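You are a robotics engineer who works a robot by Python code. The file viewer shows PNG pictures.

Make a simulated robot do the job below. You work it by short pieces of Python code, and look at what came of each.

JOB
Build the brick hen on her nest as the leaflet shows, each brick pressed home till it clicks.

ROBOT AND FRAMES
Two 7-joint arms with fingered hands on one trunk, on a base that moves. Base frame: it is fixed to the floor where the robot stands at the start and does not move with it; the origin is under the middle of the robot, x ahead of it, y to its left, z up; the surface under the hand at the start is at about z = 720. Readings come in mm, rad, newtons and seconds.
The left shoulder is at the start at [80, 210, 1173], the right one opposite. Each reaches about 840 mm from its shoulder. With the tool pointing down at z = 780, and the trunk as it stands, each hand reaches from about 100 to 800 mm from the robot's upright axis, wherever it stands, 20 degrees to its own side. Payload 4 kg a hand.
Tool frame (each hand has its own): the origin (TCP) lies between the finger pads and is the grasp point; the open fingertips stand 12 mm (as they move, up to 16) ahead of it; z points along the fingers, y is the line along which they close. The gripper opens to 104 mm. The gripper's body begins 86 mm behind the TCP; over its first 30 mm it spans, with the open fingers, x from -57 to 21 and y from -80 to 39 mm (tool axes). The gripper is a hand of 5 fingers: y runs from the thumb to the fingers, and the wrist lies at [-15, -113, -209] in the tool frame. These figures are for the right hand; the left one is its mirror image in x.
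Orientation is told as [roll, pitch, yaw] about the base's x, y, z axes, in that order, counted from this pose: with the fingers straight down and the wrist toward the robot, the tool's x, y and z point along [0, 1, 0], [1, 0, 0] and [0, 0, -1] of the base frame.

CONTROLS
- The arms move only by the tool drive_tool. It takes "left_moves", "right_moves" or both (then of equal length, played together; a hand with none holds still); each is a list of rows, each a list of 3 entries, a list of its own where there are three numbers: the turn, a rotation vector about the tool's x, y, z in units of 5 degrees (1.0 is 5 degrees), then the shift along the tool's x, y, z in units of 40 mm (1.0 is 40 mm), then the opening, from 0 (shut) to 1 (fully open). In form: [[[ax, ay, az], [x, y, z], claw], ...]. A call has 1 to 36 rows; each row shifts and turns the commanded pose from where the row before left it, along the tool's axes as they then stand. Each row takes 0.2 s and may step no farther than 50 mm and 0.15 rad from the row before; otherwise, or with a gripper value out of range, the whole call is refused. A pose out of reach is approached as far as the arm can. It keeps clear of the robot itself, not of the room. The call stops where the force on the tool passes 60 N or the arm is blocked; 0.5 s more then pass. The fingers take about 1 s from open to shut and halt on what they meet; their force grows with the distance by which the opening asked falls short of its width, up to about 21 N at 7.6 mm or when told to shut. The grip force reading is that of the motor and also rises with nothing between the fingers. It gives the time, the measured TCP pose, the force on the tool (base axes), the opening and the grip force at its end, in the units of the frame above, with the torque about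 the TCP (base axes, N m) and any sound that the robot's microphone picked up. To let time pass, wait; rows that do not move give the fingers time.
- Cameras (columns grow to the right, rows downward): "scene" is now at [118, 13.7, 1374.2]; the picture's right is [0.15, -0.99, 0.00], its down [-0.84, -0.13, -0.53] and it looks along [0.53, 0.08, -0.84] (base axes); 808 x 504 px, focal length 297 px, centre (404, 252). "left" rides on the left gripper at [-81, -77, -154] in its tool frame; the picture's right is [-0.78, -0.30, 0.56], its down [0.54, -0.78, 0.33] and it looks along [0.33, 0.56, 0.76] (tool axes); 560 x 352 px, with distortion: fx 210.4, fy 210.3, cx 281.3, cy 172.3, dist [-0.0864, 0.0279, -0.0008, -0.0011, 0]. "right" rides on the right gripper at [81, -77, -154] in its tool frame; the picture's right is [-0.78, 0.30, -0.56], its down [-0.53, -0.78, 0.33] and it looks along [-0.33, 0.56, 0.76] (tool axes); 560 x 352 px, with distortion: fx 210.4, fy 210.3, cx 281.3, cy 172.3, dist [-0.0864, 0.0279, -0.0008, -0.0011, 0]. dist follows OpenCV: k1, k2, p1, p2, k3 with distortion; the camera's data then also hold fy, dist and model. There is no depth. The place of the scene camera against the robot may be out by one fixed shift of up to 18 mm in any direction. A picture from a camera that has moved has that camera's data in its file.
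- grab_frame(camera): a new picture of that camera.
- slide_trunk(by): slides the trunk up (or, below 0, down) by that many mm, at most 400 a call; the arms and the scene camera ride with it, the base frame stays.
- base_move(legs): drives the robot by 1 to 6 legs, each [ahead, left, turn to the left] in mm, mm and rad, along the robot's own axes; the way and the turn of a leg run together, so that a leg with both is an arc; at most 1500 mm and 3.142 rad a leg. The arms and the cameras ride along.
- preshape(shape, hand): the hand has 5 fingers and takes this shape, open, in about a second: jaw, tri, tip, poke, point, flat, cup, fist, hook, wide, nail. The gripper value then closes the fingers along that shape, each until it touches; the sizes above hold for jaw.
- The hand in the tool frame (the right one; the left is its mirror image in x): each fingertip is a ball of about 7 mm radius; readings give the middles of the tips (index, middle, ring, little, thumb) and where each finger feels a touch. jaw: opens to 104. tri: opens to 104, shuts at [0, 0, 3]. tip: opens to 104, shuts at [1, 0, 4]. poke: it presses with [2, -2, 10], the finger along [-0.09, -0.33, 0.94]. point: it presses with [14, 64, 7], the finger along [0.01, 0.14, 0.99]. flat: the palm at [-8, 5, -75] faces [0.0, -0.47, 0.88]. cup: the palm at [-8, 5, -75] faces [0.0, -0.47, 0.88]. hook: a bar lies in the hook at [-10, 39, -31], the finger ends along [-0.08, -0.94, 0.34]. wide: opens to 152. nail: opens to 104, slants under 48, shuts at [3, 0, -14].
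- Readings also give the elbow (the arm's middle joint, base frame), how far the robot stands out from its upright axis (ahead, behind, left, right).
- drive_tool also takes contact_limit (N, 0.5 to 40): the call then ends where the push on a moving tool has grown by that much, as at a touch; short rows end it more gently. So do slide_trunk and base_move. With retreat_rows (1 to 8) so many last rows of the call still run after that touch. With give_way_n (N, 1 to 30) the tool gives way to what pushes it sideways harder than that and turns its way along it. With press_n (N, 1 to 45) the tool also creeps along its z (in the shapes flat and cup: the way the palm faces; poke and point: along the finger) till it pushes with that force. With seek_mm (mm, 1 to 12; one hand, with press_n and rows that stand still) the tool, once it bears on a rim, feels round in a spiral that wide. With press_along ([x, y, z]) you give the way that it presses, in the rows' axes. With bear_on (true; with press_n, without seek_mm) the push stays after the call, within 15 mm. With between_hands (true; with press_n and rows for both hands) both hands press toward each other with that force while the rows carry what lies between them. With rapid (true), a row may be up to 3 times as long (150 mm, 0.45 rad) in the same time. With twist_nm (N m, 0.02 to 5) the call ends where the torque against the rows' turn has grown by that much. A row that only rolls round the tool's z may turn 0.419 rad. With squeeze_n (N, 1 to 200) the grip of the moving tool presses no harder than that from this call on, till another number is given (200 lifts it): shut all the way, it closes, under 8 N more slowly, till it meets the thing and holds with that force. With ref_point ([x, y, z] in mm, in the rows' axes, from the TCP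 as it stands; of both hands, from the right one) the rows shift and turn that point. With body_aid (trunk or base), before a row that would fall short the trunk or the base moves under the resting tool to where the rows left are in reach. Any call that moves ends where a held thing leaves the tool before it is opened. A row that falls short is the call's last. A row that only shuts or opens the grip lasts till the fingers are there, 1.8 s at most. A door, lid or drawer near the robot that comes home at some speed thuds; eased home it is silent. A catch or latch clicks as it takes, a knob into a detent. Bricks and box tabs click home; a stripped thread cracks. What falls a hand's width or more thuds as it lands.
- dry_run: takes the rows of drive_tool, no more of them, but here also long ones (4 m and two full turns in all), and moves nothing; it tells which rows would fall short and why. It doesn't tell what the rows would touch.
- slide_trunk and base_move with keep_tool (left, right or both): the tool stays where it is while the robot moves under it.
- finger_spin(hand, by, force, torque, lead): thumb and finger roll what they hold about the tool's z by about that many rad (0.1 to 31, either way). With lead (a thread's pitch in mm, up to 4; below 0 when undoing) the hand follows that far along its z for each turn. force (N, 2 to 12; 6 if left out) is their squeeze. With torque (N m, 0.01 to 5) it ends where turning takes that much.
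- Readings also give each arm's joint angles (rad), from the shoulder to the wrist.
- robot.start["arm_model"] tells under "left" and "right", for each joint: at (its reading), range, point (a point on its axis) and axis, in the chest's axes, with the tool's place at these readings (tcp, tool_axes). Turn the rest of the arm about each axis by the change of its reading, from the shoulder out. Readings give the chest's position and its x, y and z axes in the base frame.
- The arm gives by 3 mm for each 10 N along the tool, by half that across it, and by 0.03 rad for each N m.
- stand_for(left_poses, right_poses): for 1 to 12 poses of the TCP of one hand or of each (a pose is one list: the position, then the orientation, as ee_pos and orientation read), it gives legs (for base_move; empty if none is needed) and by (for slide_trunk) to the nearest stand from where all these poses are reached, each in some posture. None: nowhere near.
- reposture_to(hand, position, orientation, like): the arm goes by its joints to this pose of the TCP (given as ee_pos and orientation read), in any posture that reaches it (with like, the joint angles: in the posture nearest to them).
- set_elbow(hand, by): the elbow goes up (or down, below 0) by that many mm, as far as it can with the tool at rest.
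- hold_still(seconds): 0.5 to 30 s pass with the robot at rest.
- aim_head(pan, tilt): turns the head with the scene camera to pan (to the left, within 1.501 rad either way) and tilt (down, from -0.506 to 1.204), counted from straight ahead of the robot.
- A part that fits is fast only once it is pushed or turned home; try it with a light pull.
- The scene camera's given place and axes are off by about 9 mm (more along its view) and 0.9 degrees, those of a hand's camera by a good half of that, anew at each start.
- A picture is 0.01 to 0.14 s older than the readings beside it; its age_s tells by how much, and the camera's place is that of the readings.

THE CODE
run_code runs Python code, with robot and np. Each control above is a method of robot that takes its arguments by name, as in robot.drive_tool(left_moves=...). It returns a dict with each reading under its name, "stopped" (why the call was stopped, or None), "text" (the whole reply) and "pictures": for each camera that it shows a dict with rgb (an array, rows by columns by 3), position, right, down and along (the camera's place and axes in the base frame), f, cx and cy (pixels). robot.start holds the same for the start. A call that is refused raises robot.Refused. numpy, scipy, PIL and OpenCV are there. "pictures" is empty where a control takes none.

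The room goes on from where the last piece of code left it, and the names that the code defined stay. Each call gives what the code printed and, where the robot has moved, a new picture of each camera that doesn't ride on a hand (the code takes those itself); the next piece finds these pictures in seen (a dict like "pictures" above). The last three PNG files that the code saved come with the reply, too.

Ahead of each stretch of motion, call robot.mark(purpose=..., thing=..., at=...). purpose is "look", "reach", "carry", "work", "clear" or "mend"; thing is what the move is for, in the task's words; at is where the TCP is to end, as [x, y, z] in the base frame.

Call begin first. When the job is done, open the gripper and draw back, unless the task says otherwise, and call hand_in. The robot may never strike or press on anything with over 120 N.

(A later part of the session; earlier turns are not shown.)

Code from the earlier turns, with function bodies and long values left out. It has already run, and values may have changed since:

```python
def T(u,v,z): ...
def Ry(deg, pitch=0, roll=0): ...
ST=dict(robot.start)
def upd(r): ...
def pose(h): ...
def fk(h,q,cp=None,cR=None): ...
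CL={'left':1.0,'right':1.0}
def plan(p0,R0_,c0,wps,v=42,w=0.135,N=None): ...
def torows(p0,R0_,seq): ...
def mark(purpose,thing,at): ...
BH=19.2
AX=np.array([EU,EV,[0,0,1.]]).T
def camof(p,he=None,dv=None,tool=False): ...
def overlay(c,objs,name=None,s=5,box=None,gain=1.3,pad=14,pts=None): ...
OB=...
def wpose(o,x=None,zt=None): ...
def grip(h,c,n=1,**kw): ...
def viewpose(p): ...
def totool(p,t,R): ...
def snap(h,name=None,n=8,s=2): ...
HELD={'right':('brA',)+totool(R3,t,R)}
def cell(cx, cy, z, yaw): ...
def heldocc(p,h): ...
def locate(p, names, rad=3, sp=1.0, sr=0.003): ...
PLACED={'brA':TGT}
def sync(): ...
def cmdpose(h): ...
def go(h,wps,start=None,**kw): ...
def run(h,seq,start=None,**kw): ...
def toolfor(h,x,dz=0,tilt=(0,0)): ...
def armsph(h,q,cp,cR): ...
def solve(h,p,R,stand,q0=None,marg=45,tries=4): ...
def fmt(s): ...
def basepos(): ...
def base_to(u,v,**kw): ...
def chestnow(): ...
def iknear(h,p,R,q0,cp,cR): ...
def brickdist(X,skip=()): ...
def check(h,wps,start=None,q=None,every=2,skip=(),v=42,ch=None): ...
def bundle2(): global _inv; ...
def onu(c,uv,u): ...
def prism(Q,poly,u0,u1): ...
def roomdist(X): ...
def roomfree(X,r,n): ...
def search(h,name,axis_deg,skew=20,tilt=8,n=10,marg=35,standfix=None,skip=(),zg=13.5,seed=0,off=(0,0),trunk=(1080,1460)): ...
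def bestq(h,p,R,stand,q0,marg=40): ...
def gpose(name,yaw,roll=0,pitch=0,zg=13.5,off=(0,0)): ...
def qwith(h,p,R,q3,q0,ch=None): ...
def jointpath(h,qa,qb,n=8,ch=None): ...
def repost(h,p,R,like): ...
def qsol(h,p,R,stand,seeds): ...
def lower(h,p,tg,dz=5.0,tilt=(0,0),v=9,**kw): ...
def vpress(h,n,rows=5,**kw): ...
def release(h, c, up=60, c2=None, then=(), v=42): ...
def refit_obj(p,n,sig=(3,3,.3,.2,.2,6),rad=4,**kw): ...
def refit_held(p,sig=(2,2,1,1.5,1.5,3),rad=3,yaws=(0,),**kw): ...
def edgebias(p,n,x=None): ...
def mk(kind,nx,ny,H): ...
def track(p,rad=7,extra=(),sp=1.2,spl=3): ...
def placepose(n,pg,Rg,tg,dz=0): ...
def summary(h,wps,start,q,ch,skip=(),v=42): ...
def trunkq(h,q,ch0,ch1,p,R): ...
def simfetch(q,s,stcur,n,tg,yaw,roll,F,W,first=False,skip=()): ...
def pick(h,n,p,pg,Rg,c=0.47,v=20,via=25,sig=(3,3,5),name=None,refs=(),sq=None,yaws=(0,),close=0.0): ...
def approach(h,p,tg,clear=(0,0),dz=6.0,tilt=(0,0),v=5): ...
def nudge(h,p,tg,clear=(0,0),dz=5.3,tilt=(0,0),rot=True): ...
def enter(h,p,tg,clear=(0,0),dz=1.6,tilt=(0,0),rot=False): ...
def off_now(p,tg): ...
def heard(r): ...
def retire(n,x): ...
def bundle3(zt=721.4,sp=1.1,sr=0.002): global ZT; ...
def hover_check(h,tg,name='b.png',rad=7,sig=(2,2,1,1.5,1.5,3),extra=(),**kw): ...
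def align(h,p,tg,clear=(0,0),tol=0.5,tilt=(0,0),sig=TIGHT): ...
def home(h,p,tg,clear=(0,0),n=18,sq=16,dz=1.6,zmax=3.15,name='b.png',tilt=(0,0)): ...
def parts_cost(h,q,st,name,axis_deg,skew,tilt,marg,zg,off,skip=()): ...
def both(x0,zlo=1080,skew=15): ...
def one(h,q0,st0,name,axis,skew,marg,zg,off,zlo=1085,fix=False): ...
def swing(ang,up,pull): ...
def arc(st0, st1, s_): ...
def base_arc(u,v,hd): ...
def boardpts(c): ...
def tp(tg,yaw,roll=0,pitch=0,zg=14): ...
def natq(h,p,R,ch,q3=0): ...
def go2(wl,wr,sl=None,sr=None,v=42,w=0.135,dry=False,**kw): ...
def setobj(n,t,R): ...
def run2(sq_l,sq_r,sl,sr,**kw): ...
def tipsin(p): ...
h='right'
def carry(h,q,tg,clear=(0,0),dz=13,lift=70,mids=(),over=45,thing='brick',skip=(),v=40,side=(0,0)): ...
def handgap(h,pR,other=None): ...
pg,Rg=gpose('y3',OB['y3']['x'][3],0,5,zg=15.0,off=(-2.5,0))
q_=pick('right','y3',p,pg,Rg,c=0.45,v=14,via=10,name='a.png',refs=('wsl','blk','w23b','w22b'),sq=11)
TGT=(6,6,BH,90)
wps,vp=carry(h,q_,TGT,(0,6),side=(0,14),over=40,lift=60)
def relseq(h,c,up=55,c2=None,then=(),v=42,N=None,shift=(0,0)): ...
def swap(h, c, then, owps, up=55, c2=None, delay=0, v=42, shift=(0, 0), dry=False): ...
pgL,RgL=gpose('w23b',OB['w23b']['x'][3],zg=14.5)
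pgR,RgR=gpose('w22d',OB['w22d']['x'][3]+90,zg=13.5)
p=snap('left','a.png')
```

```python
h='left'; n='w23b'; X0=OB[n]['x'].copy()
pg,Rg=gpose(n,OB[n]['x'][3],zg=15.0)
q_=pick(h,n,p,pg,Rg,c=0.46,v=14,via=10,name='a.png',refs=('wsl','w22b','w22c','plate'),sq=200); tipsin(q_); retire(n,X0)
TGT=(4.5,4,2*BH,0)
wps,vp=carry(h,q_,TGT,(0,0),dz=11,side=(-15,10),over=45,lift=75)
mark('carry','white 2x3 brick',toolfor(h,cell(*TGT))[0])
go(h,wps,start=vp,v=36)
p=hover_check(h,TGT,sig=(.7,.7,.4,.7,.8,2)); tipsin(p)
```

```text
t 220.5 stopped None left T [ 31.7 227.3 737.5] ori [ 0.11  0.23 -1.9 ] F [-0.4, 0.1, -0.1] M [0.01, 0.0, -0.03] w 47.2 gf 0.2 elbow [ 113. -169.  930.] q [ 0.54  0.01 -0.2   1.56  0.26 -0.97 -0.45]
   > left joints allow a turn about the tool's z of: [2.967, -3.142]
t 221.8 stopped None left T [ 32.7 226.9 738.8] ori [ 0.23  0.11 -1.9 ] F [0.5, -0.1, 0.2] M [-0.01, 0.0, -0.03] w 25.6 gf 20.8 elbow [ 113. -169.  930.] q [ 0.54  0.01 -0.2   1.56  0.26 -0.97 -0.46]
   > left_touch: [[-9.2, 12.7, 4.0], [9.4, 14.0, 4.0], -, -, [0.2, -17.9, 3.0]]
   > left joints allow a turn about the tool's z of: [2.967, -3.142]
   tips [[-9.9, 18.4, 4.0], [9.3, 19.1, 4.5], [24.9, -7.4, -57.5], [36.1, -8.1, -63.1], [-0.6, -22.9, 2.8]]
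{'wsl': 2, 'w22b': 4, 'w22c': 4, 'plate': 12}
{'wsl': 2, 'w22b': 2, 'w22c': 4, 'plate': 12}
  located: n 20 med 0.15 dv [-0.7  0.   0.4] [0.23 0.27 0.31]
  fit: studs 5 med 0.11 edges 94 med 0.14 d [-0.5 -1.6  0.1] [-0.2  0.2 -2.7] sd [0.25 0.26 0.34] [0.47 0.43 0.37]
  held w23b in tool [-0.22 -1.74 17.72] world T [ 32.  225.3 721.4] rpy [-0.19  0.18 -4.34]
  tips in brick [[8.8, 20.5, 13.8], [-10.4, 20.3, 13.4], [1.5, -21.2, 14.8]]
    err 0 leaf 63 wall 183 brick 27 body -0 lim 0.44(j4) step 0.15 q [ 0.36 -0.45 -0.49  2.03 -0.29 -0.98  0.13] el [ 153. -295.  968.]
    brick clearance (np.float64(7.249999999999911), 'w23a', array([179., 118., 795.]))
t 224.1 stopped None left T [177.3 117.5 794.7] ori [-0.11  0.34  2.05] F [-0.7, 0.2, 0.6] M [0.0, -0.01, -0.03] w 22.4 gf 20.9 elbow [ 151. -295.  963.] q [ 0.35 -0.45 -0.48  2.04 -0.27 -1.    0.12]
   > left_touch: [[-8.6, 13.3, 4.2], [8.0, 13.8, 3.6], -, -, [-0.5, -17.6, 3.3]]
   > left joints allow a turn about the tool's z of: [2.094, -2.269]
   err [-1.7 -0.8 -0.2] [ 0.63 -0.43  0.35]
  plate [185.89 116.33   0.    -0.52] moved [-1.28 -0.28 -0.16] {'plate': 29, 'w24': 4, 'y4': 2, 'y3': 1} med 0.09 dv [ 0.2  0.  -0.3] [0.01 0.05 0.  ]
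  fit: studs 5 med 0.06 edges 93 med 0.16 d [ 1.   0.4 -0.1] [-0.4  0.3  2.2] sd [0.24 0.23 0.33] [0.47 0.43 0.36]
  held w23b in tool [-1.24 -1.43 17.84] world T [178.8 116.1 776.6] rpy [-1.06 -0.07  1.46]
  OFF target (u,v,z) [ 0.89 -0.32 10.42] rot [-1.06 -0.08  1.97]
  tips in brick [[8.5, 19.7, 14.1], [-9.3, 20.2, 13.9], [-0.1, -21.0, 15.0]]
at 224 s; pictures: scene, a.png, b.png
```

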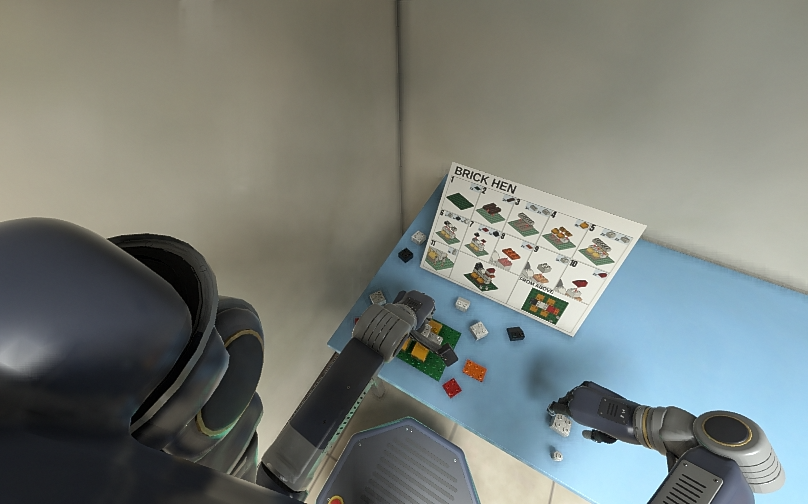

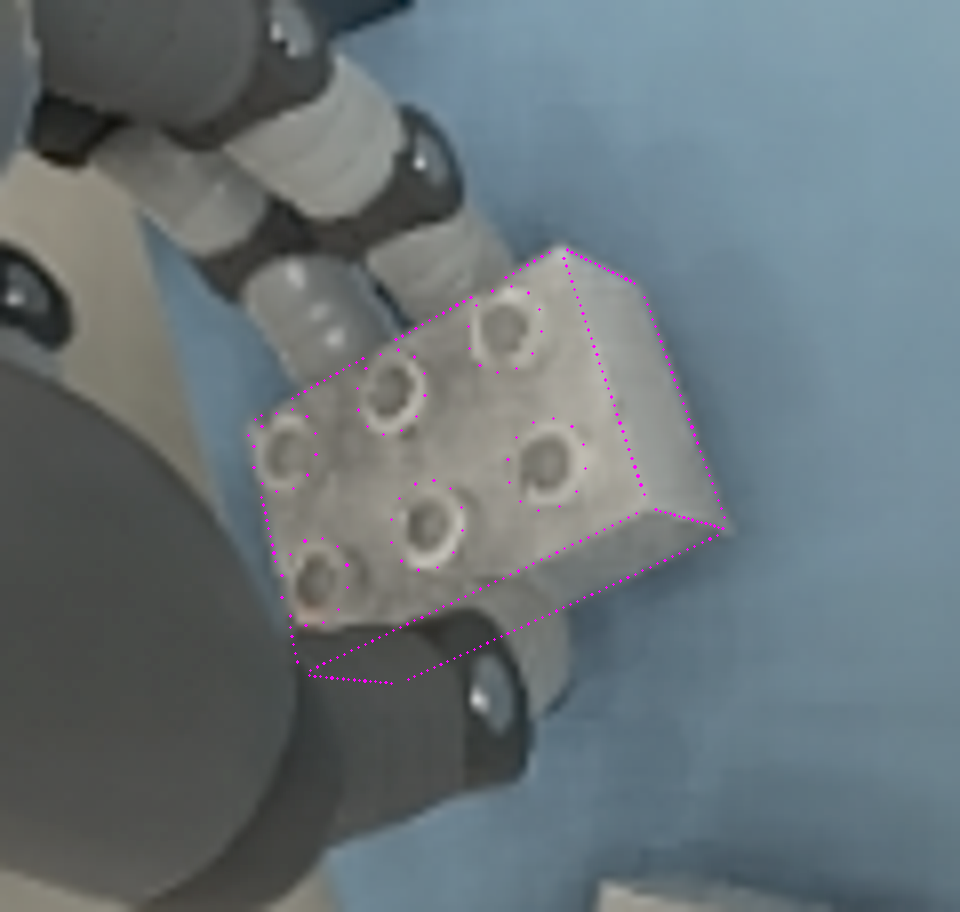

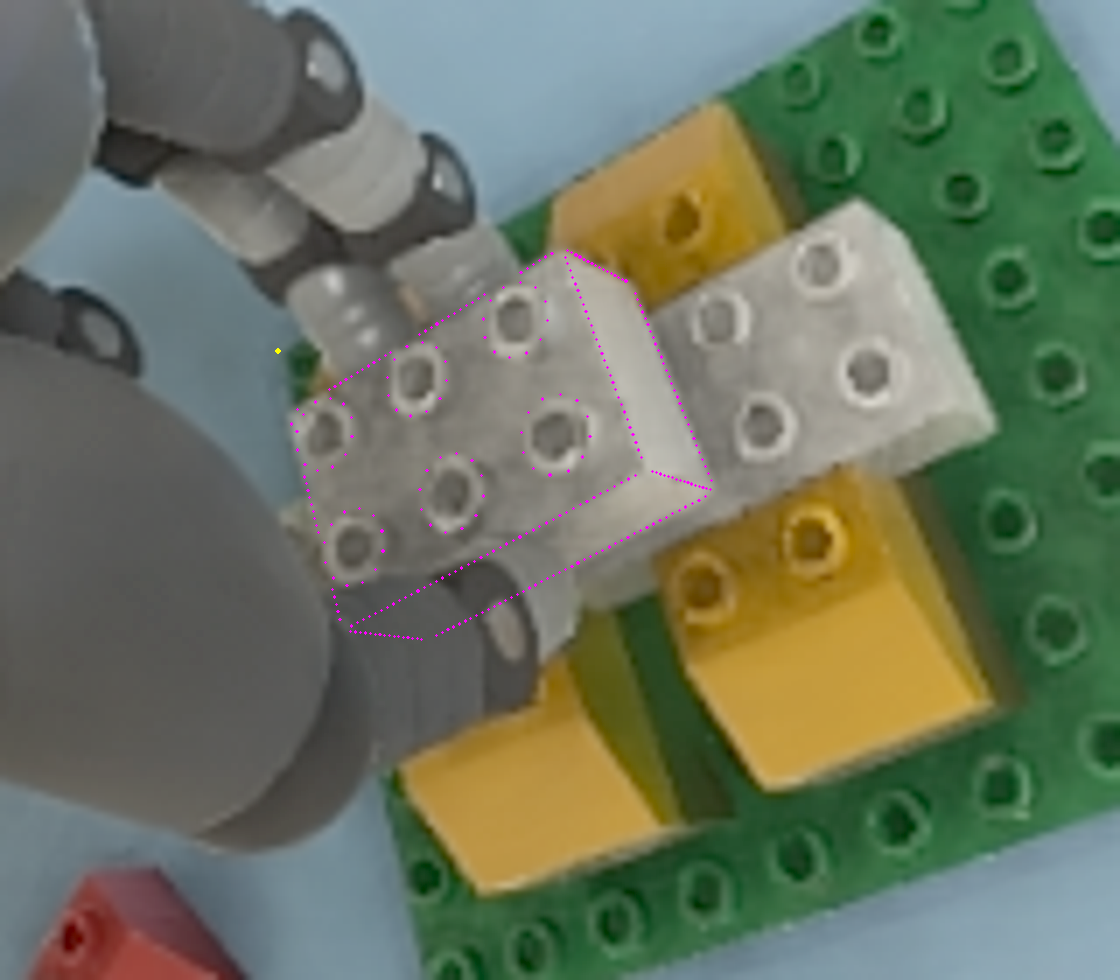

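```python
p=align(h,p,TGT,tol=0.55)
mark('work','white 2x3 brick',toolfor(h,cell(*TGT))[0])
p,ok=home(h,p,TGT,n=28,sq=None); tipsin(p)
```

```text
t 225.0 stopped None left T [177.1 117.7 791.9] ori [-0.29 -0.97  0.45] F [0.6, -0.8, 0.4] M [-0.05, 0.0, 0.02] w 22.4 gf 21.0 elbow [ 149. -300.  970.] q [ 0.34 -0.47 -0.44  2.03 -0.23 -0.94  0.07]
   > left_touch: [[-9.3, 14.1, 4.2], [8.7, 14.5, 4.0], -, -, [-0.7, -17.1, 3.2]]
   > left joints allow a turn about the tool's z of: [2.094, -0.349]
   err [0.4 0.1 1.9] [-0.25 -0.28 -0.37]
  plate [186.23 115.61   0.    -0.51] moved [ 0.33 -0.73  0.  ] {'plate': 29, 'w24': 4, 'y4': 2, 'y3': 1} med 0.08 dv [-0.1  0.1 -0.7] [0.03 0.02 0.  ]
  fit: studs 5 med 0.08 edges 92 med 0.12 d [ 0. -0. -0.] [-0.2 -0.1  0.1] sd [0.19 0.19 0.25] [0.38 0.37 0.33]
  held w23b in tool [-1.26 -1.46 17.87] world T [178.4 116.7 773.3] rpy [ 0.09 -0.34 -0.1 ]
  OFF target (u,v,z) [0.17 0.97 7.13] rot [ 0.09 -0.35  0.42]
  nudge [-0.17 -0.97 -1.63] F [-0.3, 0.5, -0.5]
  plate [187.28 116.62   0.    -0.53] moved [ 1.05  1.01 -0.01] {'plate': 29, 'w24': 4, 'y4': 2, 'y3': 1} med 0.12 dv [-0.2 -0.2  0.4] [ 0.13  0.   -0.  ]
  fit: studs 5 med 0.07 edges 94 med 0.14 d [-0. -0. -0.] [-0.1  0.  -0. ] sd [0.19 0.18 0.25] [0.38 0.38 0.33]
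  held w23b in tool [-1.25 -1.48 17.89] world T [179.7 116.4 771.8] rpy [ 0.09 -0.36 -0.11]
  OFF target (u,v,z) [ 0.4  -0.32  5.61] rot [ 0.09 -0.36  0.42]
t 226.3 stopped None left T [176.2 116.6 786.6] ori [-0.34 -1.15  0.33] F [-0.6, -0.1, 2.2] M [0.01, -0.02, -0.02] w 22.7 gf 20.6 elbow [ 151. -302.  969.] q [ 0.33 -0.47 -0.43  2.02 -0.22 -0.92  0.07]
   > left_touch: [[-8.6, 13.8, 3.5], [8.4, 13.6, 4.1], -, -, [-0.6, -17.5, 2.5]]
   > left joints allow a turn about the tool's z of: [2.094, -0.349]
  plate [185.58 115.36   0.    -0.43] moved [-1.71 -1.26  0.09] {'plate': 29, 'w24': 4, 'y4': 2, 'y3': 1} med 0.11 dv [ 0.3  0.2 -0.1] [-0.    0.08  0.  ]
  fit: studs 5 med 0.12 edges 94 med 0.22 d [-0.6  0.1  0.2] [ 0.  -0.2 -0.1] sd [0.23 0.22 0.32] [0.43 0.46 0.35]
  held w23b in tool [-0.68 -1.35 17.73] world T [177.3 115.8 768.7] rpy [ 0.15 -0.54 -0.37]
  OFF target (u,v,z) [-0.31  0.39  2.56] rot [ 0.15 -0.54  0.07]
t 227.7 stopped None left T [176.8 119.5 781.5] ori [-0.06 -1.78  0.33] F [-4.0, 1.2, 25.0] M [0.03, 0.17, 0.02] w 25.3 gf 20.9 elbow [ 149. -302.  968.] q [ 0.33 -0.47 -0.42  1.99 -0.22 -0.88  0.07]
   > left_touch: [[-9.6, 12.6, 4.0], [9.8, 13.0, 2.5], -, -, [-0.1, -19.8, 2.8]]
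   > left joints allow a turn about the tool's z of: [2.269, -0.175]
   > heard: click
   tips [[-8.8, 17.4, 3.8], [10.0, 16.6, 2.3], [-0.1, -22.7, 2.4]]
  plate [185.35 116.47   0.    -0.26] moved [-0.23  1.11  0.17] {'plate': 29, 'w24': 4, 'y4': 2, 'y3': 1} med 0.08 dv [ 0.  -0.2 -1.1] [ 0.1  -0.05 -0.  ]
  fit: studs 5 med 0.07 edges 66 med 0.28 d [-0.9 -1.1  2. ] [-1.  -0.  -0.3] sd [0.6  0.63 0.86] [0.78 0.63 0.44]
  held w23b in tool [ 0.19 -2.39 15.74] world T [176.6 117.4 764.6] rpy [-0.17 -0.39 -0.69]
  OFF target (u,v,z) [-0.71  0.9  -1.57] rot [-0.17 -0.39 -0.43]
CLICK
  tips in brick [[8.7, 19.5, 12.6], [-10.1, 18.3, 14.2], [0.7, -20.8, 12.6]]
at 228 s; pictures: scene, b.png
```

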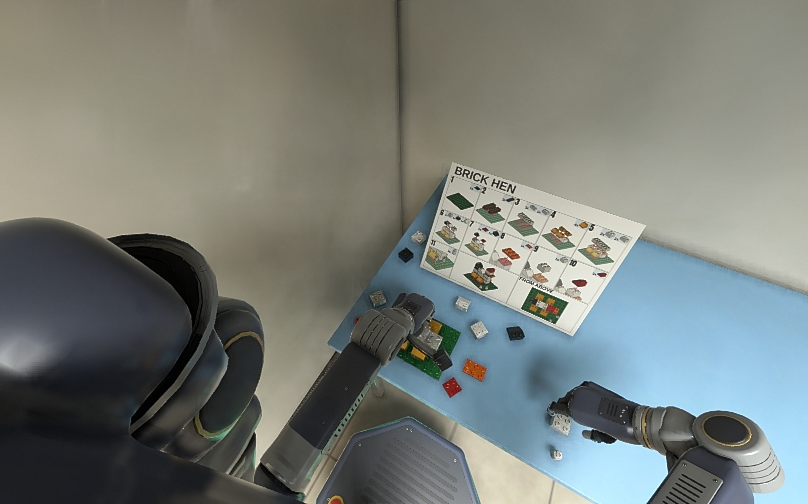

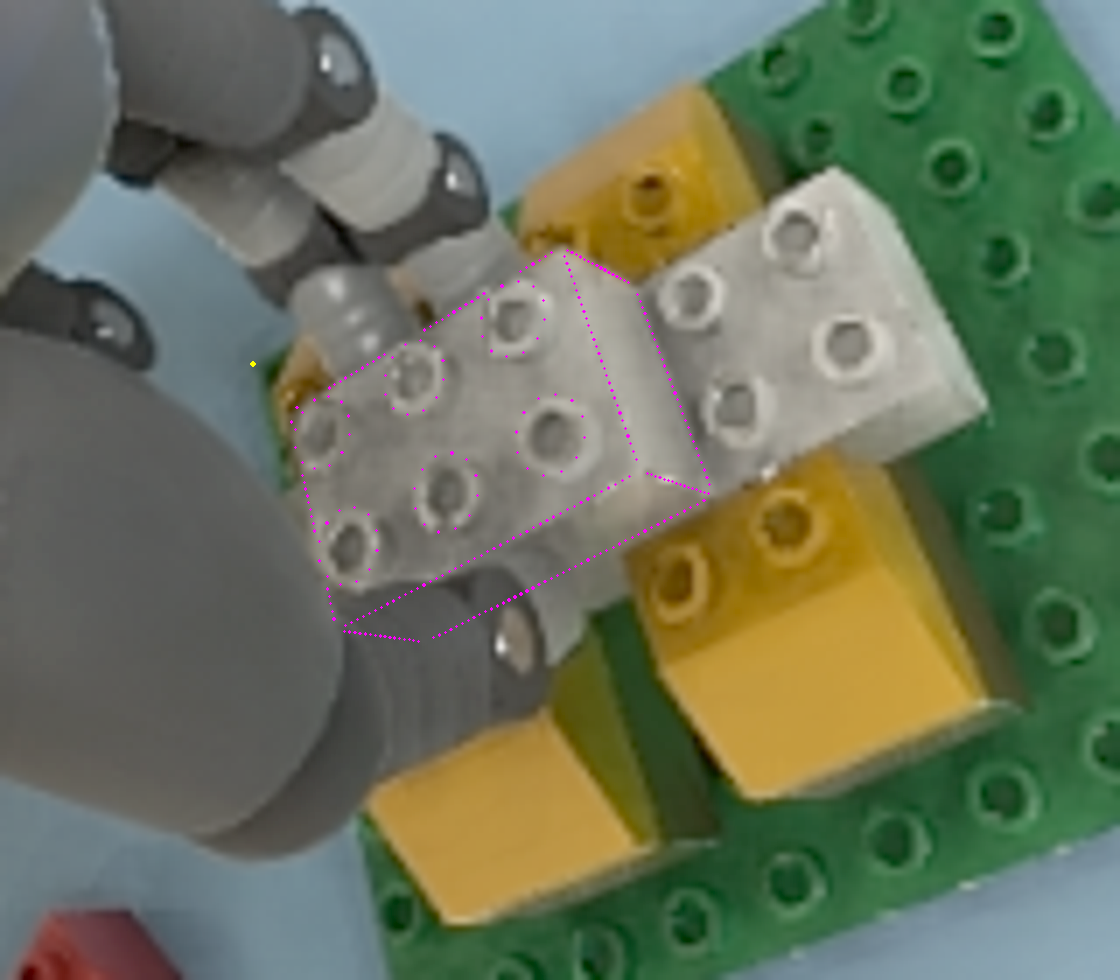

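```python
PLACED['w23b']=TGT; sync()
def leave(h,c,then,up=45,c2=None,v=42,shift=(0,0)):
    s,sq=relseq(h,c,up,c2,then,v,shift=shift); d=robot.dry_run(**{h+'_moves':torows(*s,sq)})
    if 'every row is in reach' not in d['text']: print(d['text']); raise RuntimeError('reach')
    r=run(h,sq,start=s)
    if r['stopped']: raise RuntimeError('stopped')
n='w22b'; pg,Rg=gpose(n,OB[n]['x'][3],zg=15.3)
mark('reach','white 2x2 brick',pg)
leave('left',0.44,[(pg+AX@[15,-5,100],Rg,.5),(pg+[0,0,26],Rg,.5)],up=42)
p=snap('left','a.png'); track(p,4); locate(p,['plate','blk','w22c','rsl','w23a','w23b'],rad=4,sp=1.5); refit_obj(p,n,rad=4)
X0=OB[n]['x'].copy(); pg,Rg=gpose(n,OB[n]['x'][3],zg=15.3)
q_=pick(h,n,p,pg,Rg,c=0.46,v=14,via=10,name=None,refs=('rsl','blk','plate','w23a'),sq=14); tipsin(q_); retire(n,X0)
TGT=(2,4,2*BH,0)
wps,vp=carry(h,q_,TGT,(-6,0),dz=11,side=(-18,5),over=25,lift=70)
mark('carry','white 2x2 brick',toolfor(h,cell(*TGT))[0])
go(h,wps,start=vp,v=34)
p=hover_check(h,TGT,sig=(.9,.9,.4,.7,.8,2)); tipsin(p)
```

```text
err 0 leaf 122 wall 134 brick 31 body 4 lim 0.45(j4) step 0.26 q [ 0.51 -0.05  0.06  1.7   0.58 -1.35 -1.13] el [ 128. -188.  931.]
t 230.4 stopped None left T [ 37.  154.6 767.2] ori [  0.     0.23 -29.98] F [0.3, -0.7, 0.7] M [-0.01, 0.01, 0.0] w 50.6 gf 0.0 elbow [ 126. -191.  933.] q [ 0.43 -0.06  0.13  1.72  0.58 -1.36 -1.12]
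   > left joints allow a turn about the tool's z of: [3.142, -2.443]
  plate [183.96 116.24   0.    -0.62] moved [-1.38 -0.23 -0.36] {'plate': 25, 'w24': 2, 'w23a': 4, 'y1': 2, 'y2': 1, 'y4': 2, 'w23b': 6} med 0.15 dv [ 0.2  0.  -0.5] [ 0.19 -0.01  0.01]
{'plate': 25, 'blk': 0, 'w22c': 0, 'rsl': 2, 'w23a': 4, 'w23b': 6}
{'plate': 25, 'blk': 0, 'w22c': 0, 'rsl': 2, 'w23a': 4, 'w23b': 6}
  located: n 37 med 0.14 dv [ 0.2 -0.1 -0.4] [0.2  0.   0.04]
  fit: studs 4 med 0.07 edges 124 med 0.14 d [-1.6  2.2  0.1] [-0.   0.  -4.5] sd [0.18 0.16 0.29] [0.19 0.19 0.46]
   w22b [ 37.  156.4   0.  -34.1] was [ 37.3 153.6   0.  -29.6]
t 231.6 stopped None left T [ 37.5 156.6 738.6] ori [ -0.06   0.34 -33.99] F [-0.6, -0.5, -0.2] M [0.01, 0.0, 0.03] w 47.9 gf 0.1 elbow [ 126. -181.  930.] q [ 0.42 -0.04  0.14  1.61  0.61 -1.33 -1.24]
   > left joints allow a turn about the tool's z of: [2.967, -2.793]
t 232.9 stopped None left T [ 37.4 156.6 738.9] ori [ -0.06   0.34 -33.99] F [-0.2, -0.7, 0.0] M [-0.01, -0.01, -0.01] w 26.3 gf 13.9 elbow [ 126. -181.  930.] q [ 0.42 -0.04  0.14  1.61  0.61 -1.33 -1.24]
   > left_touch: [[-8.9, 14.0, 4.0], [9.2, 13.7, 4.4], -, -, [-0.3, -17.5, 2.8]]
   > left joints allow a turn about the tool's z of: [2.967, -2.793]
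   tips [[-8.5, 20.1, 4.2], [8.9, 18.5, 3.7], [25.3, -6.2, -57.0], [36.4, -8.3, -62.5], [0.1, -22.7, 3.1]]
{'rsl': 2, 'blk': 0, 'plate': 22, 'w23a': 4}
{'rsl': 2, 'blk': 0, 'plate': 22, 'w23a': 4}
  located: n 28 med 0.13 dv [-0.4 -0.2  0.4] [ 0.1  -0.05 -0.03]
  fit: studs 4 med 0.09 edges 84 med 0.10 d [ 0.1 -1.1 -0. ] [-0.5  0.5  0.3] sd [0.25 0.26 0.36] [0.51 0.49 0.5 ]
  held w22b in tool [-0.08 -1.12 17.96] world T [ 36.5 155.4 721.3] rpy [ -0.48   0.5  -33.84]
  tips in brick [[8.4, 21.1, 13.9], [-9.0, 19.6, 14.3], [-0.4, -21.6, 14.8]]
    err 0 leaf 119 wall 129 brick 27 body -4 lim 0.47(j4) step 0.22 q [ 0.36 -0.43 -0.25  2.05  0.02 -0.99 -0.19] el [ 156. -291.  965.]
    brick clearance (np.float64(6.699643325818556), 'w23b', array([130., 118., 795.]))
t 235.3 stopped None left T [130.  115.1 795.2] ori [-0.63 -0.4  -0.81] F [-0.3, -0.4, 0.2] M [-0.02, -0.01, 0.01] w 26.1 gf 14.5 elbow [ 155. -294.  968.] q [ 0.35 -0.45 -0.25  2.06  0.02 -0.98 -0.19]
   > left_touch: [[-8.8, 13.5, 4.2], [8.8, 14.1, 3.4], -, -, [0.0, -17.2, 3.2]]
   > left joints allow a turn about the tool's z of: [1.745, -0.349]
   err [ 0.3 -2.7  0.1] [-0.15 -0.09  0.01]
  plate [183.75 114.86   0.    -0.43] moved [-0.21 -1.39  0.2 ] {'plate': 31, 'w24': 4, 'y1': 2, 'y4': 2, 'y3': 1, 'w23b': 6} med 0.07 dv [ 0.   0.2 -0.6] [0.03 0.15 0.  ]
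  fit: studs 4 med 0.10 edges 80 med 0.20 d [-0.1 -0.1  0.1] [-0.  -0.3 -0.2] sd [0.25 0.26 0.36] [0.52 0.52 0.5 ]
  held w22b in tool [-0.   -1.2  17.83] world T [130.2 114.3 776.8] rpy [ 0.18 -0.22 -0.86]
  OFF target (u,v,z) [-5.57 -0.93 10.63] rot [ 0.17 -0.22 -0.43]
  tips in brick [[8.4, 21.2, 13.8], [-9.0, 19.6, 14.2], [0.5, -21.2, 13.8]]
at 235 s; pictures: scene, a.png, b.png
```

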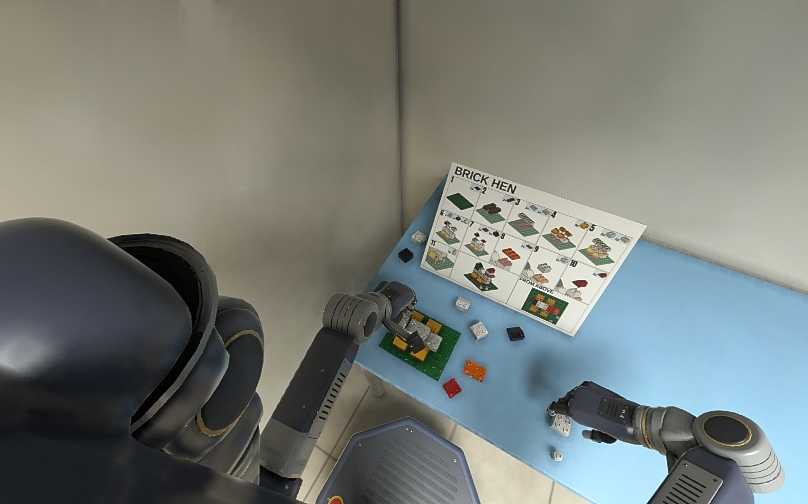

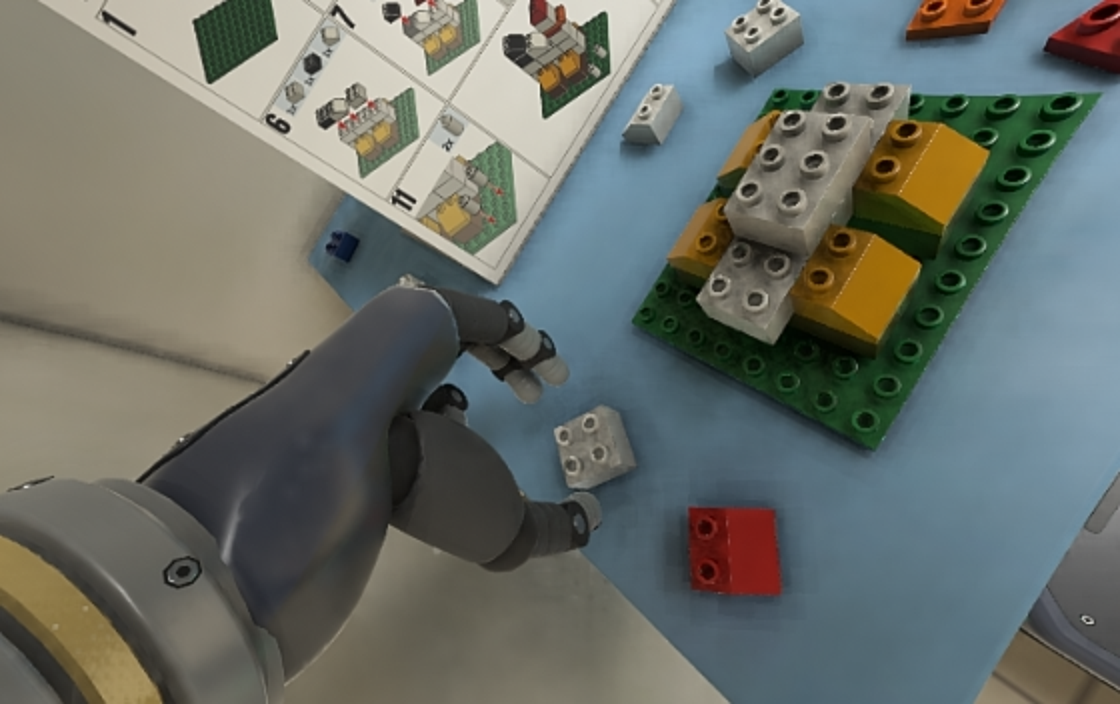

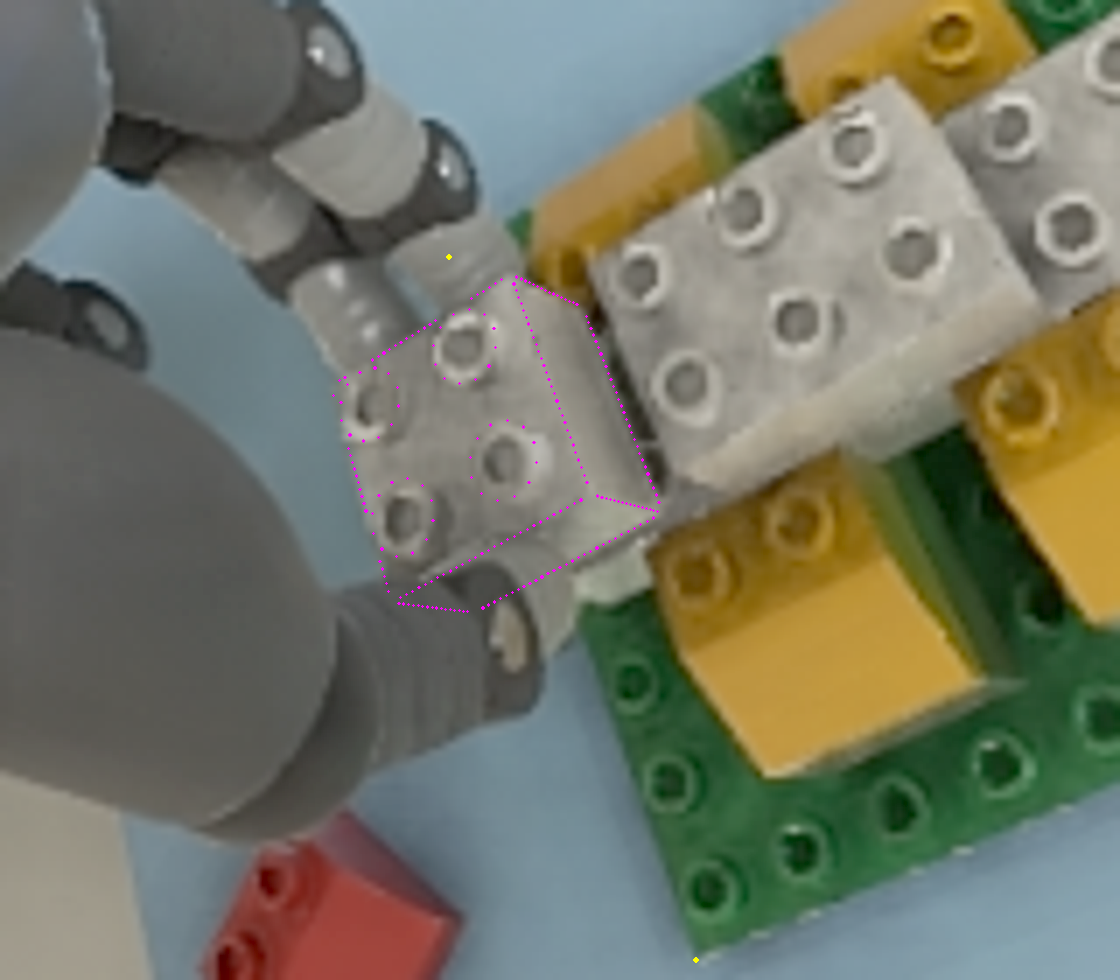

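```python
p=align(h,p,TGT,clear=(-0.6,0),tol=0.55)
mark('work','white 2x2 brick',toolfor(h,cell(*TGT))[0])
p,ok=home(h,p,TGT,clear=(-0.6,0),n=19,sq=18); tipsin(p)
```

```text
t 236.4 stopped None left T [135.5 118.2 789.6] ori [-0.63 -0.23 -0.47] F [0.0, -0.5, 0.3] M [-0.02, 0.01, 0.02] w 26.1 gf 14.7 elbow [ 154. -292.  968.] q [ 0.36 -0.45 -0.27  2.05 -0.01 -0.97 -0.15]
   > left_touch: [[-8.9, 14.1, 4.3], [8.9, 14.3, 4.1], -, -, [0.9, -16.7, 3.4]]
   > left joints allow a turn about the tool's z of: [1.745, -0.349]
   err [ 0.4  1.9 -0.4] [ 0.03 -0.37  0.09]
  plate [184.53 115.56   0.    -0.57] moved [ 0.78  0.71 -0.15] {'plate': 30, 'w24': 4, 'y1': 2, 'y4': 2, 'y3': 1, 'w23b': 6} med 0.09 dv [-0.1 -0.1  0.3] [ 0.16  0.02 -0.  ]
  fit: studs 4 med 0.05 edges 54 med 0.17 d [-0.  -0.   0.1] [-0.   0.2  0. ] sd [0.23 0.19 0.26] [0.4  0.47 0.47]
  held w22b in tool [ 0.03 -1.23 17.77] world T [135.5 117.  772.1] rpy [ 0.13 -0.18 -0.49]
  OFF target (u,v,z) [-1.03  0.97  5.96] rot [ 0.13 -0.18  0.08]
  nudge [ 0.79 -0.97 -0.46] F [1.2, -0.6, 0.4]
  plate [183.95 115.2    0.    -0.61] moved [-0.58 -0.36 -0.04] {'plate': 30, 'w24': 4, 'y1': 2, 'y4': 2, 'y3': 1, 'w23b': 6} med 0.07 dv [ 0.1  0.1 -0.4] [0.17 0.11 0.  ]
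  fit: studs 4 med 0.04 edges 48 med 0.12 d [-0.1 -0.   0.1] [ 0.   0.2 -0. ] sd [0.24 0.19 0.26] [0.41 0.47 0.48]
  held w22b in tool [ 0.09 -1.23 17.71] world T [135.9 115.5 771.7] rpy [ 0.17  0.08 -0.52]
  OFF target (u,v,z) [-0.02 -0.23  5.59] rot [0.17 0.08 0.09]
t 237.8 stopped None left T [136. 118. 787.] ori [-0.52 -0.46 -0.47] F [0.1, 0.0, 3.2] M [-0.02, -0.01, -0.03] w 26.1 gf 13.2 elbow [ 156. -294.  966.] q [ 0.35 -0.45 -0.27  2.03 -0.01 -0.95 -0.15]
   > left_touch: [[-9.4, 13.5, 4.6], [9.5, 13.9, 4.4], -, -, [0.1, -16.6, 3.1]]
   > left joints allow a turn about the tool's z of: [1.92, -0.349]
  plate [184.06 116.     0.    -0.65] moved [ 0.11  0.8  -0.04] {'plate': 30, 'w24': 4, 'y1': 1, 'y4': 2, 'y3': 1, 'w23b': 6} med 0.07 dv [-0.  -0.1 -0.5] [ 0.1   0.01 -0.  ]
  fit: studs 4 med 0.15 edges 47 med 0.16 d [-0.2  0.1  0.2] [-0.1  0.1 -0.6] sd [0.32 0.24 0.34] [0.48 0.66 0.5 ]
  held w22b in tool [ 0.33 -1.15 17.51] world T [135.8 116.9 769. ] rpy [ 0.25  0.17 -1.15]
  OFF target (u,v,z) [-0.28  0.35  2.86] rot [ 0.25  0.16 -0.5 ]
t 238.9 stopped None left T [137.3 117.9 781.1] ori [-0.29 -0.63 -0.53] F [-2.2, 0.5, 20.0] M [0.01, 0.1, 0.0] w 25.8 gf 17.7 elbow [ 156. -294.  966.] q [ 0.35 -0.45 -0.27  2.01 -0.01 -0.93 -0.16]
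   > left_touch: [[-7.5, 13.6, 3.9], [8.6, 13.7, 2.9], -, -, [0.2, -17.0, 3.1]]
   > left joints allow a turn about the tool's z of: [1.92, -0.349]
   > heard: click
   tips [[-7.9, 18.7, 3.9], [7.4, 17.8, 4.6], [-0.5, -22.3, 3.9]]
  plate [185.04 115.69   0.    -0.65] moved [ 0.98 -0.31 -0.01] {'plate': 29, 'w24': 4, 'y1': 2, 'y4': 2, 'y3': 1, 'w23b': 6} med 0.08 dv [-0.2  0.1  0.6] [ 0.24 -0.02  0.  ]
  fit: studs 4 med 0.08 edges 18 med 0.18 d [-0.2 -0.4  1.3] [-0.7  0.1 -0. ] sd [0.81 0.71 1.09] [0.99 1.08 0.68]
  held w22b in tool [ 0.51 -1.5  16.19] world T [136.7 116.8 765.5] rpy [-0.18  0.45 -1.2 ]
  OFF target (u,v,z) [-0.34  0.51 -0.69] rot [-0.18  0.46 -0.55]
CLICK
  tips in brick [[8.0, 20.1, 12.8], [-7.3, 19.0, 11.8], [1.1, -21.0, 11.9]]
at 239 s; pictures: scene, b.png
```

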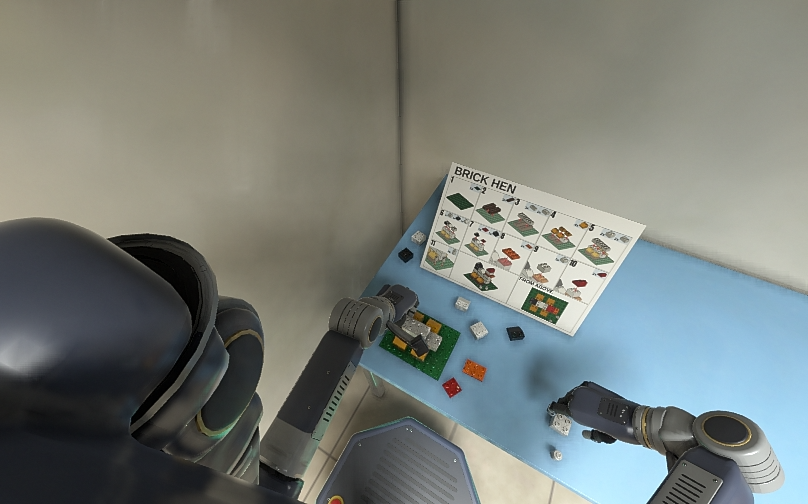

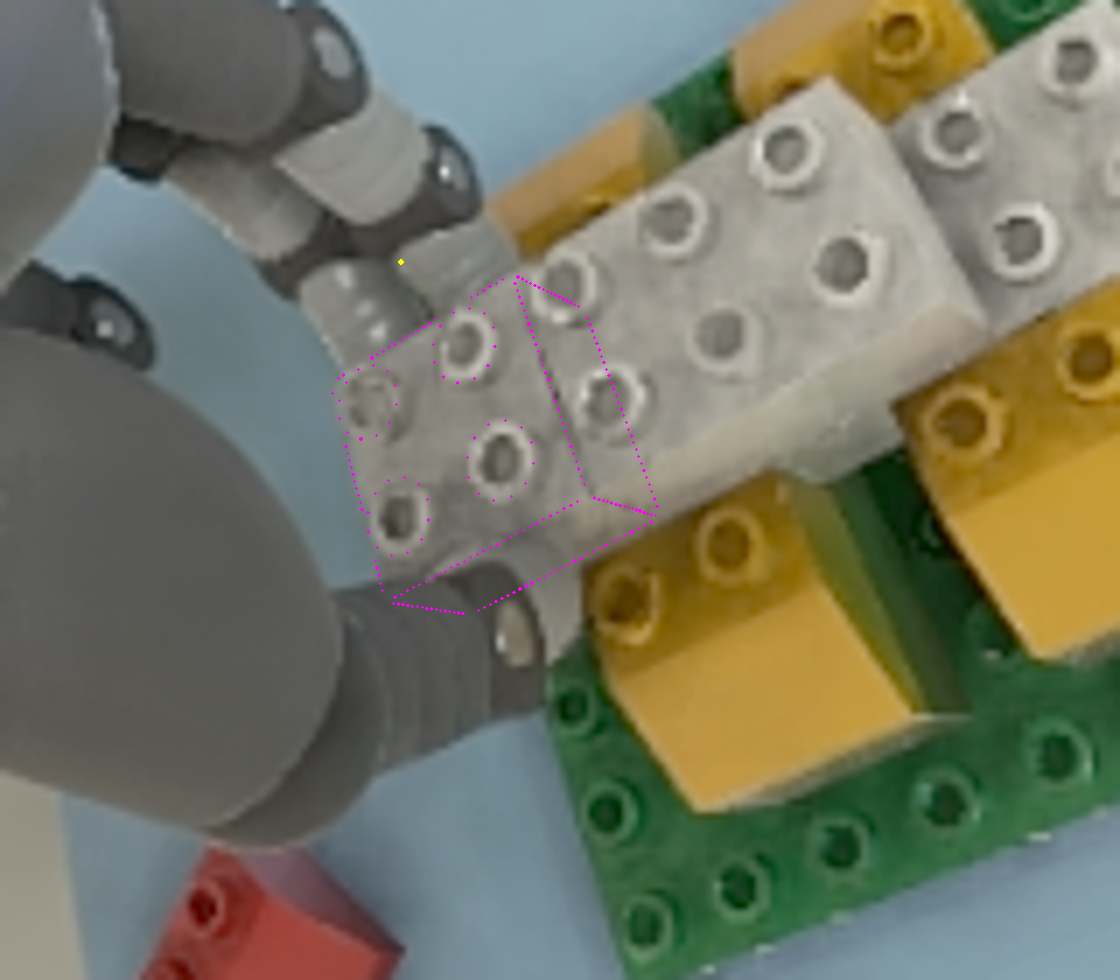

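```python
PLACED['w22b']=TGT; sync()
p=snap('right'); locate(p,['orange','redp','egg1','w22a','bsl','plate'],rad=4,sp=1.5); refit_obj(p,'w22d',rad=4)
pgR,RgR=gpose('w22d',OB['w22d']['x'][3]+90,zg=14.8); pgL,RgL=gpose('blk',OB['blk']['x'][3],zg=14.0)
corr=cmdpose('right')[0]-viewpose(p)[0]; print('corr',corr@AX)
# gap between the arms when the right one places at (7,4) and the left one waits over the black brick
def armgap(hA,pA,hB,pB,qA=None,qB=None):
    ch=chestnow(); out=[]
    for h_,pp,q in ((hA,pA,qA),(hB,pB,qB)):
        q=np.array(ST[h_+'_joint angles']) if q is None else q; p0,R0_,_=fk(h_,q)
        for a,R,_ in plan(p0,R0_,0,[(pp[0],pp[1],0)]): q=iknear(h_,a,R,q,*ch)
        out.append(armsph(h_,q,*ch)[:2])
    (A,ra),(B,rb)=out; Dm=np.linalg.norm(A[:,None]-B[None],axis=2)-ra[:,None]-rb[None]
    return Dm.min().round(),np.unravel_index(Dm.argmin(),Dm.shape)
print(armgap('right',tp((7,4,2*BH+15,0),0),'left',(pgL+[0,0,28],RgL)))
swap('left',0.44,[(pgL+AX@[5,-40,110],RgL,.5),(pgL+[0,0,28],RgL,.5)],[(pgR+corr+[0,0,10],RgR,.48),(pgR+corr,RgR,.46)],up=42,delay=4,dry=True)
```

```text
{'orange': 6, 'redp': 4, 'egg1': 1, 'w22a': 0, 'bsl': 0, 'plate': 8}
{'orange': 6, 'redp': 4, 'egg1': 1, 'w22a': 1, 'bsl': 0, 'plate': 8}
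  located: n 20 med 0.20 dv [ 0.3 -0.6  1.5] [ 0.04 -0.04 -0.06]
  fit: studs 4 med 0.14 edges 111 med 0.25 d [1.1 0.7 0.2] [-0.   0.   0.1] sd [0.17 0.18 0.29] [0.19 0.19 0.57]
   w22d [521.1  98.8   0.   -5.5] was [520.   98.2   0.   -5.6]
corr [-2.64014357  1.14287513 -1.54537982]
(np.float64(24.0), (np.int64(18), np.int64(20)))
    err 0 leaf 17 wall 148 brick 31 body 2 lim 0.49(j4) step 0.19 q [ 0.44  0.38 -0.16  1.23  0.46 -1.09 -0.71] el [ 66. -75. 945.]
    err 0 leaf 163 wall 574 brick 11 body 88 lim 0.27(j6) step 0.12 q [ 1.36 -0.   -0.98  1.56  0.62 -1.73 -1.81] el [ 521. -174.  930.]
  rows 12 gap between arms 236
at 239 s; pictures: scene
```

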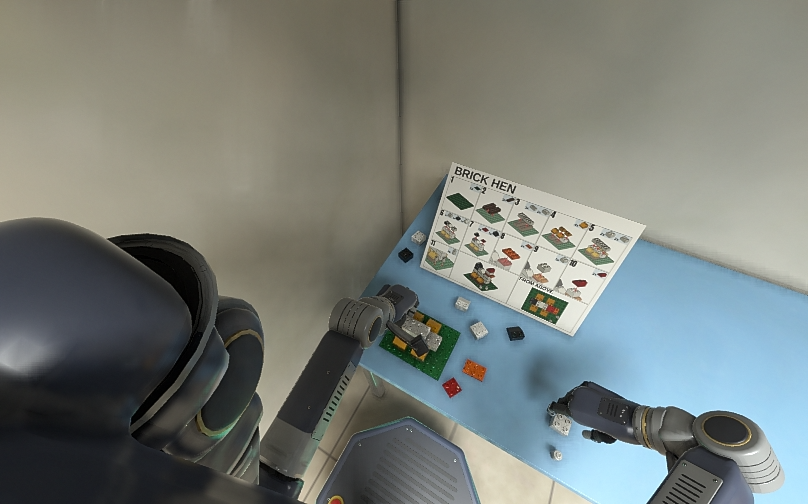

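```python
EXTRA=np.array([(9.5,33,4,7),(9,44,-14,10),(8,55,-35,11),(7,50,-68,14)])
def trileaf(h,p,R):
    X=(EXTRA[:,:3]*[1 if h=='right' else -1,1,1])@R.T+p; return (roomdist(X)[0]-EXTRA[:,3]).min().round()
for rl in (0,-8,-14):
    pgL,RgL=gpose('blk',OB['blk']['x'][3],roll=rl,zg=14.0); print(rl,[trileaf('left',pgL+AX@[-dz*.15,-dz*.2,dz],RgL) for dz in (0,15,28,50,70)])
pgL,RgL=gpose('blk',OB['blk']['x'][3],roll=-12,zg=14.0)
print(armgap('right',tp((7,4,2*BH+15,0),0),'left',(pgL+[0,0,28],RgL)))
mark('reach','white 2x2 brick',pgR)
swap('left',0.44,[(pgL+AX@[-15,-70,100],RgL,.5),(pgL+AX@[-8,-8,50],RgL,.5),(pgL+AX@[-3,-2,26],RgL,.5)],[(pgR+corr+[0,0,10],RgR,.48),(pgR+corr,RgR,.46)],up=42,delay=4)
def clasp(h,n,sq,refs=(),sig=(3,3,5),name=None,yaws=(0,),close=0.0):
    grip(h,close,squeeze_n=sq); OB[n]['held']=True
    q=snap(h); HELD[h]=(n,)+totool(q,*wpose(OB[n])); heldocc(q,h)
    if refs: locate(q,list(refs),rad=3.5,sp=1.2)
    ok=sum(len(a) for a in q.get('obs',{}).values())>=4
    HELD[h]=(n,)+totool(q,*wpose(OB[n]))
    t,R=refit_held(q,sig=(sig[0],sig[1],0.4 if ok else 1.5,.7,.7,sig[2]),rad=4,yaws=yaws)
    if name: overlay(camof(q),[(OB[n]['m'],(t,R))],name,s=8,pad=30,gain=1.4)
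    tipsin(q); return q
h='right'; n='w22d'; X0=OB[n]['x'].copy()
q_=clasp(h,n,11,refs=('orange','redp','egg1','plate'),name='b.png'); retire(n,X0)
```

```text
0 [np.float64(14.0), np.float64(16.0), np.float64(18.0), np.float64(22.0), np.float64(28.0)]
-8 [np.float64(23.0), np.float64(24.0), np.float64(24.0), np.float64(27.0), np.float64(33.0)]
-14 [np.float64(29.0), np.float64(26.0), np.float64(26.0), np.float64(29.0), np.float64(35.0)]
(np.float64(30.0), (np.int64(18), np.int64(32)))
    err 0 leaf 32 wall 97 brick 28 body 1 lim 0.49(j4) step 0.22 q [ 0.46  0.47 -0.07  1.07  0.63 -1.2  -0.78] el [ 55. -53. 954.]
    err 0 leaf 163 wall 574 brick 11 body 88 lim 0.27(j6) step 0.12 q [ 1.36 -0.   -0.98  1.56  0.62 -1.73 -1.81] el [ 521. -174.  930.]
  rows 13 gap between arms 236
t 242.0 stopped None left T [ 28.6 312.4 764.2] ori [-11.75   0.17 -18.69] F [0.7, 0.6, 0.5] M [0.02, 0.03, -0.01] w 50.6 gf 0.0 elbow [ 58. -53. 952.] q [ 0.43  0.46 -0.03  1.1   0.6  -1.22 -0.78]
   > left joints allow a turn about the tool's z of: [1.047, -2.618]
   > right joints allow a turn about the tool's z of: [2.094, -3.142]
t 242.0 stopped None right T [519.4  99.1 737.7] ori [ 0.4   0.11 84.1 ] F [0.0, 0.3, 0.5] M [-0.01, -0.02, 0.01] w 48.2 gf 0.1 elbow [ 514. -171.  927.] q [ 1.36 -0.02 -0.95  1.58  0.61 -1.75 -1.82]
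   > left joints allow a turn about the tool's z of: [1.047, -2.618]
   > right joints allow a turn about the tool's z of: [2.094, -3.142]
t 243.8 stopped None right T [519.6  99.4 737.3] ori [ 0.4   0.11 84.21] F [-0.3, -0.5, 0.3] M [0.0, 0.01, 0.0] w 27.4 gf 11.1 elbow [ 514. -171.  931.] q [ 1.36 -0.02 -0.95  1.58  0.61 -1.75 -1.82]
   > right_touch: [[-0.2, 14.1, 3.4], -, -, -, [0.6, -18.6, 3.2]]
   > right joints allow a turn about the tool's z of: [2.094, -3.142]
   tips [[-0.1, 17.9, 4.7], [-8.8, -4.5, -53.5], [-25.1, -7.1, -62.0], [-35.8, -7.2, -66.4], [0.1, -22.7, 2.9]]
{'orange': 6, 'redp': 4, 'egg1': 1, 'plate': 13}
{'orange': 6, 'redp': 4, 'egg1': 1, 'plate': 13}
  located: n 24 med 0.13 dv [-0.9  0.1  0.4] [ 0.11  0.03 -0.23]
  fit: studs 4 med 0.09 edges 86 med 0.22 d [ 0.3 -0.8  0.1] [ 0.4  0.5 -0.5] sd [0.28 0.26 0.36] [0.48 0.53 0.49]
  held w22d in tool [ 1.16 -2.82 16.28] world T [521.4  97.9 721.5] rpy [ 0.41  0.5  -6.03]
  tips in brick [[-20.8, 1.4, 11.4], [1.0, 10.8, 69.7], [19.7, 1.2, 13.6]]
at 244 s; pictures: scene, b.png
```

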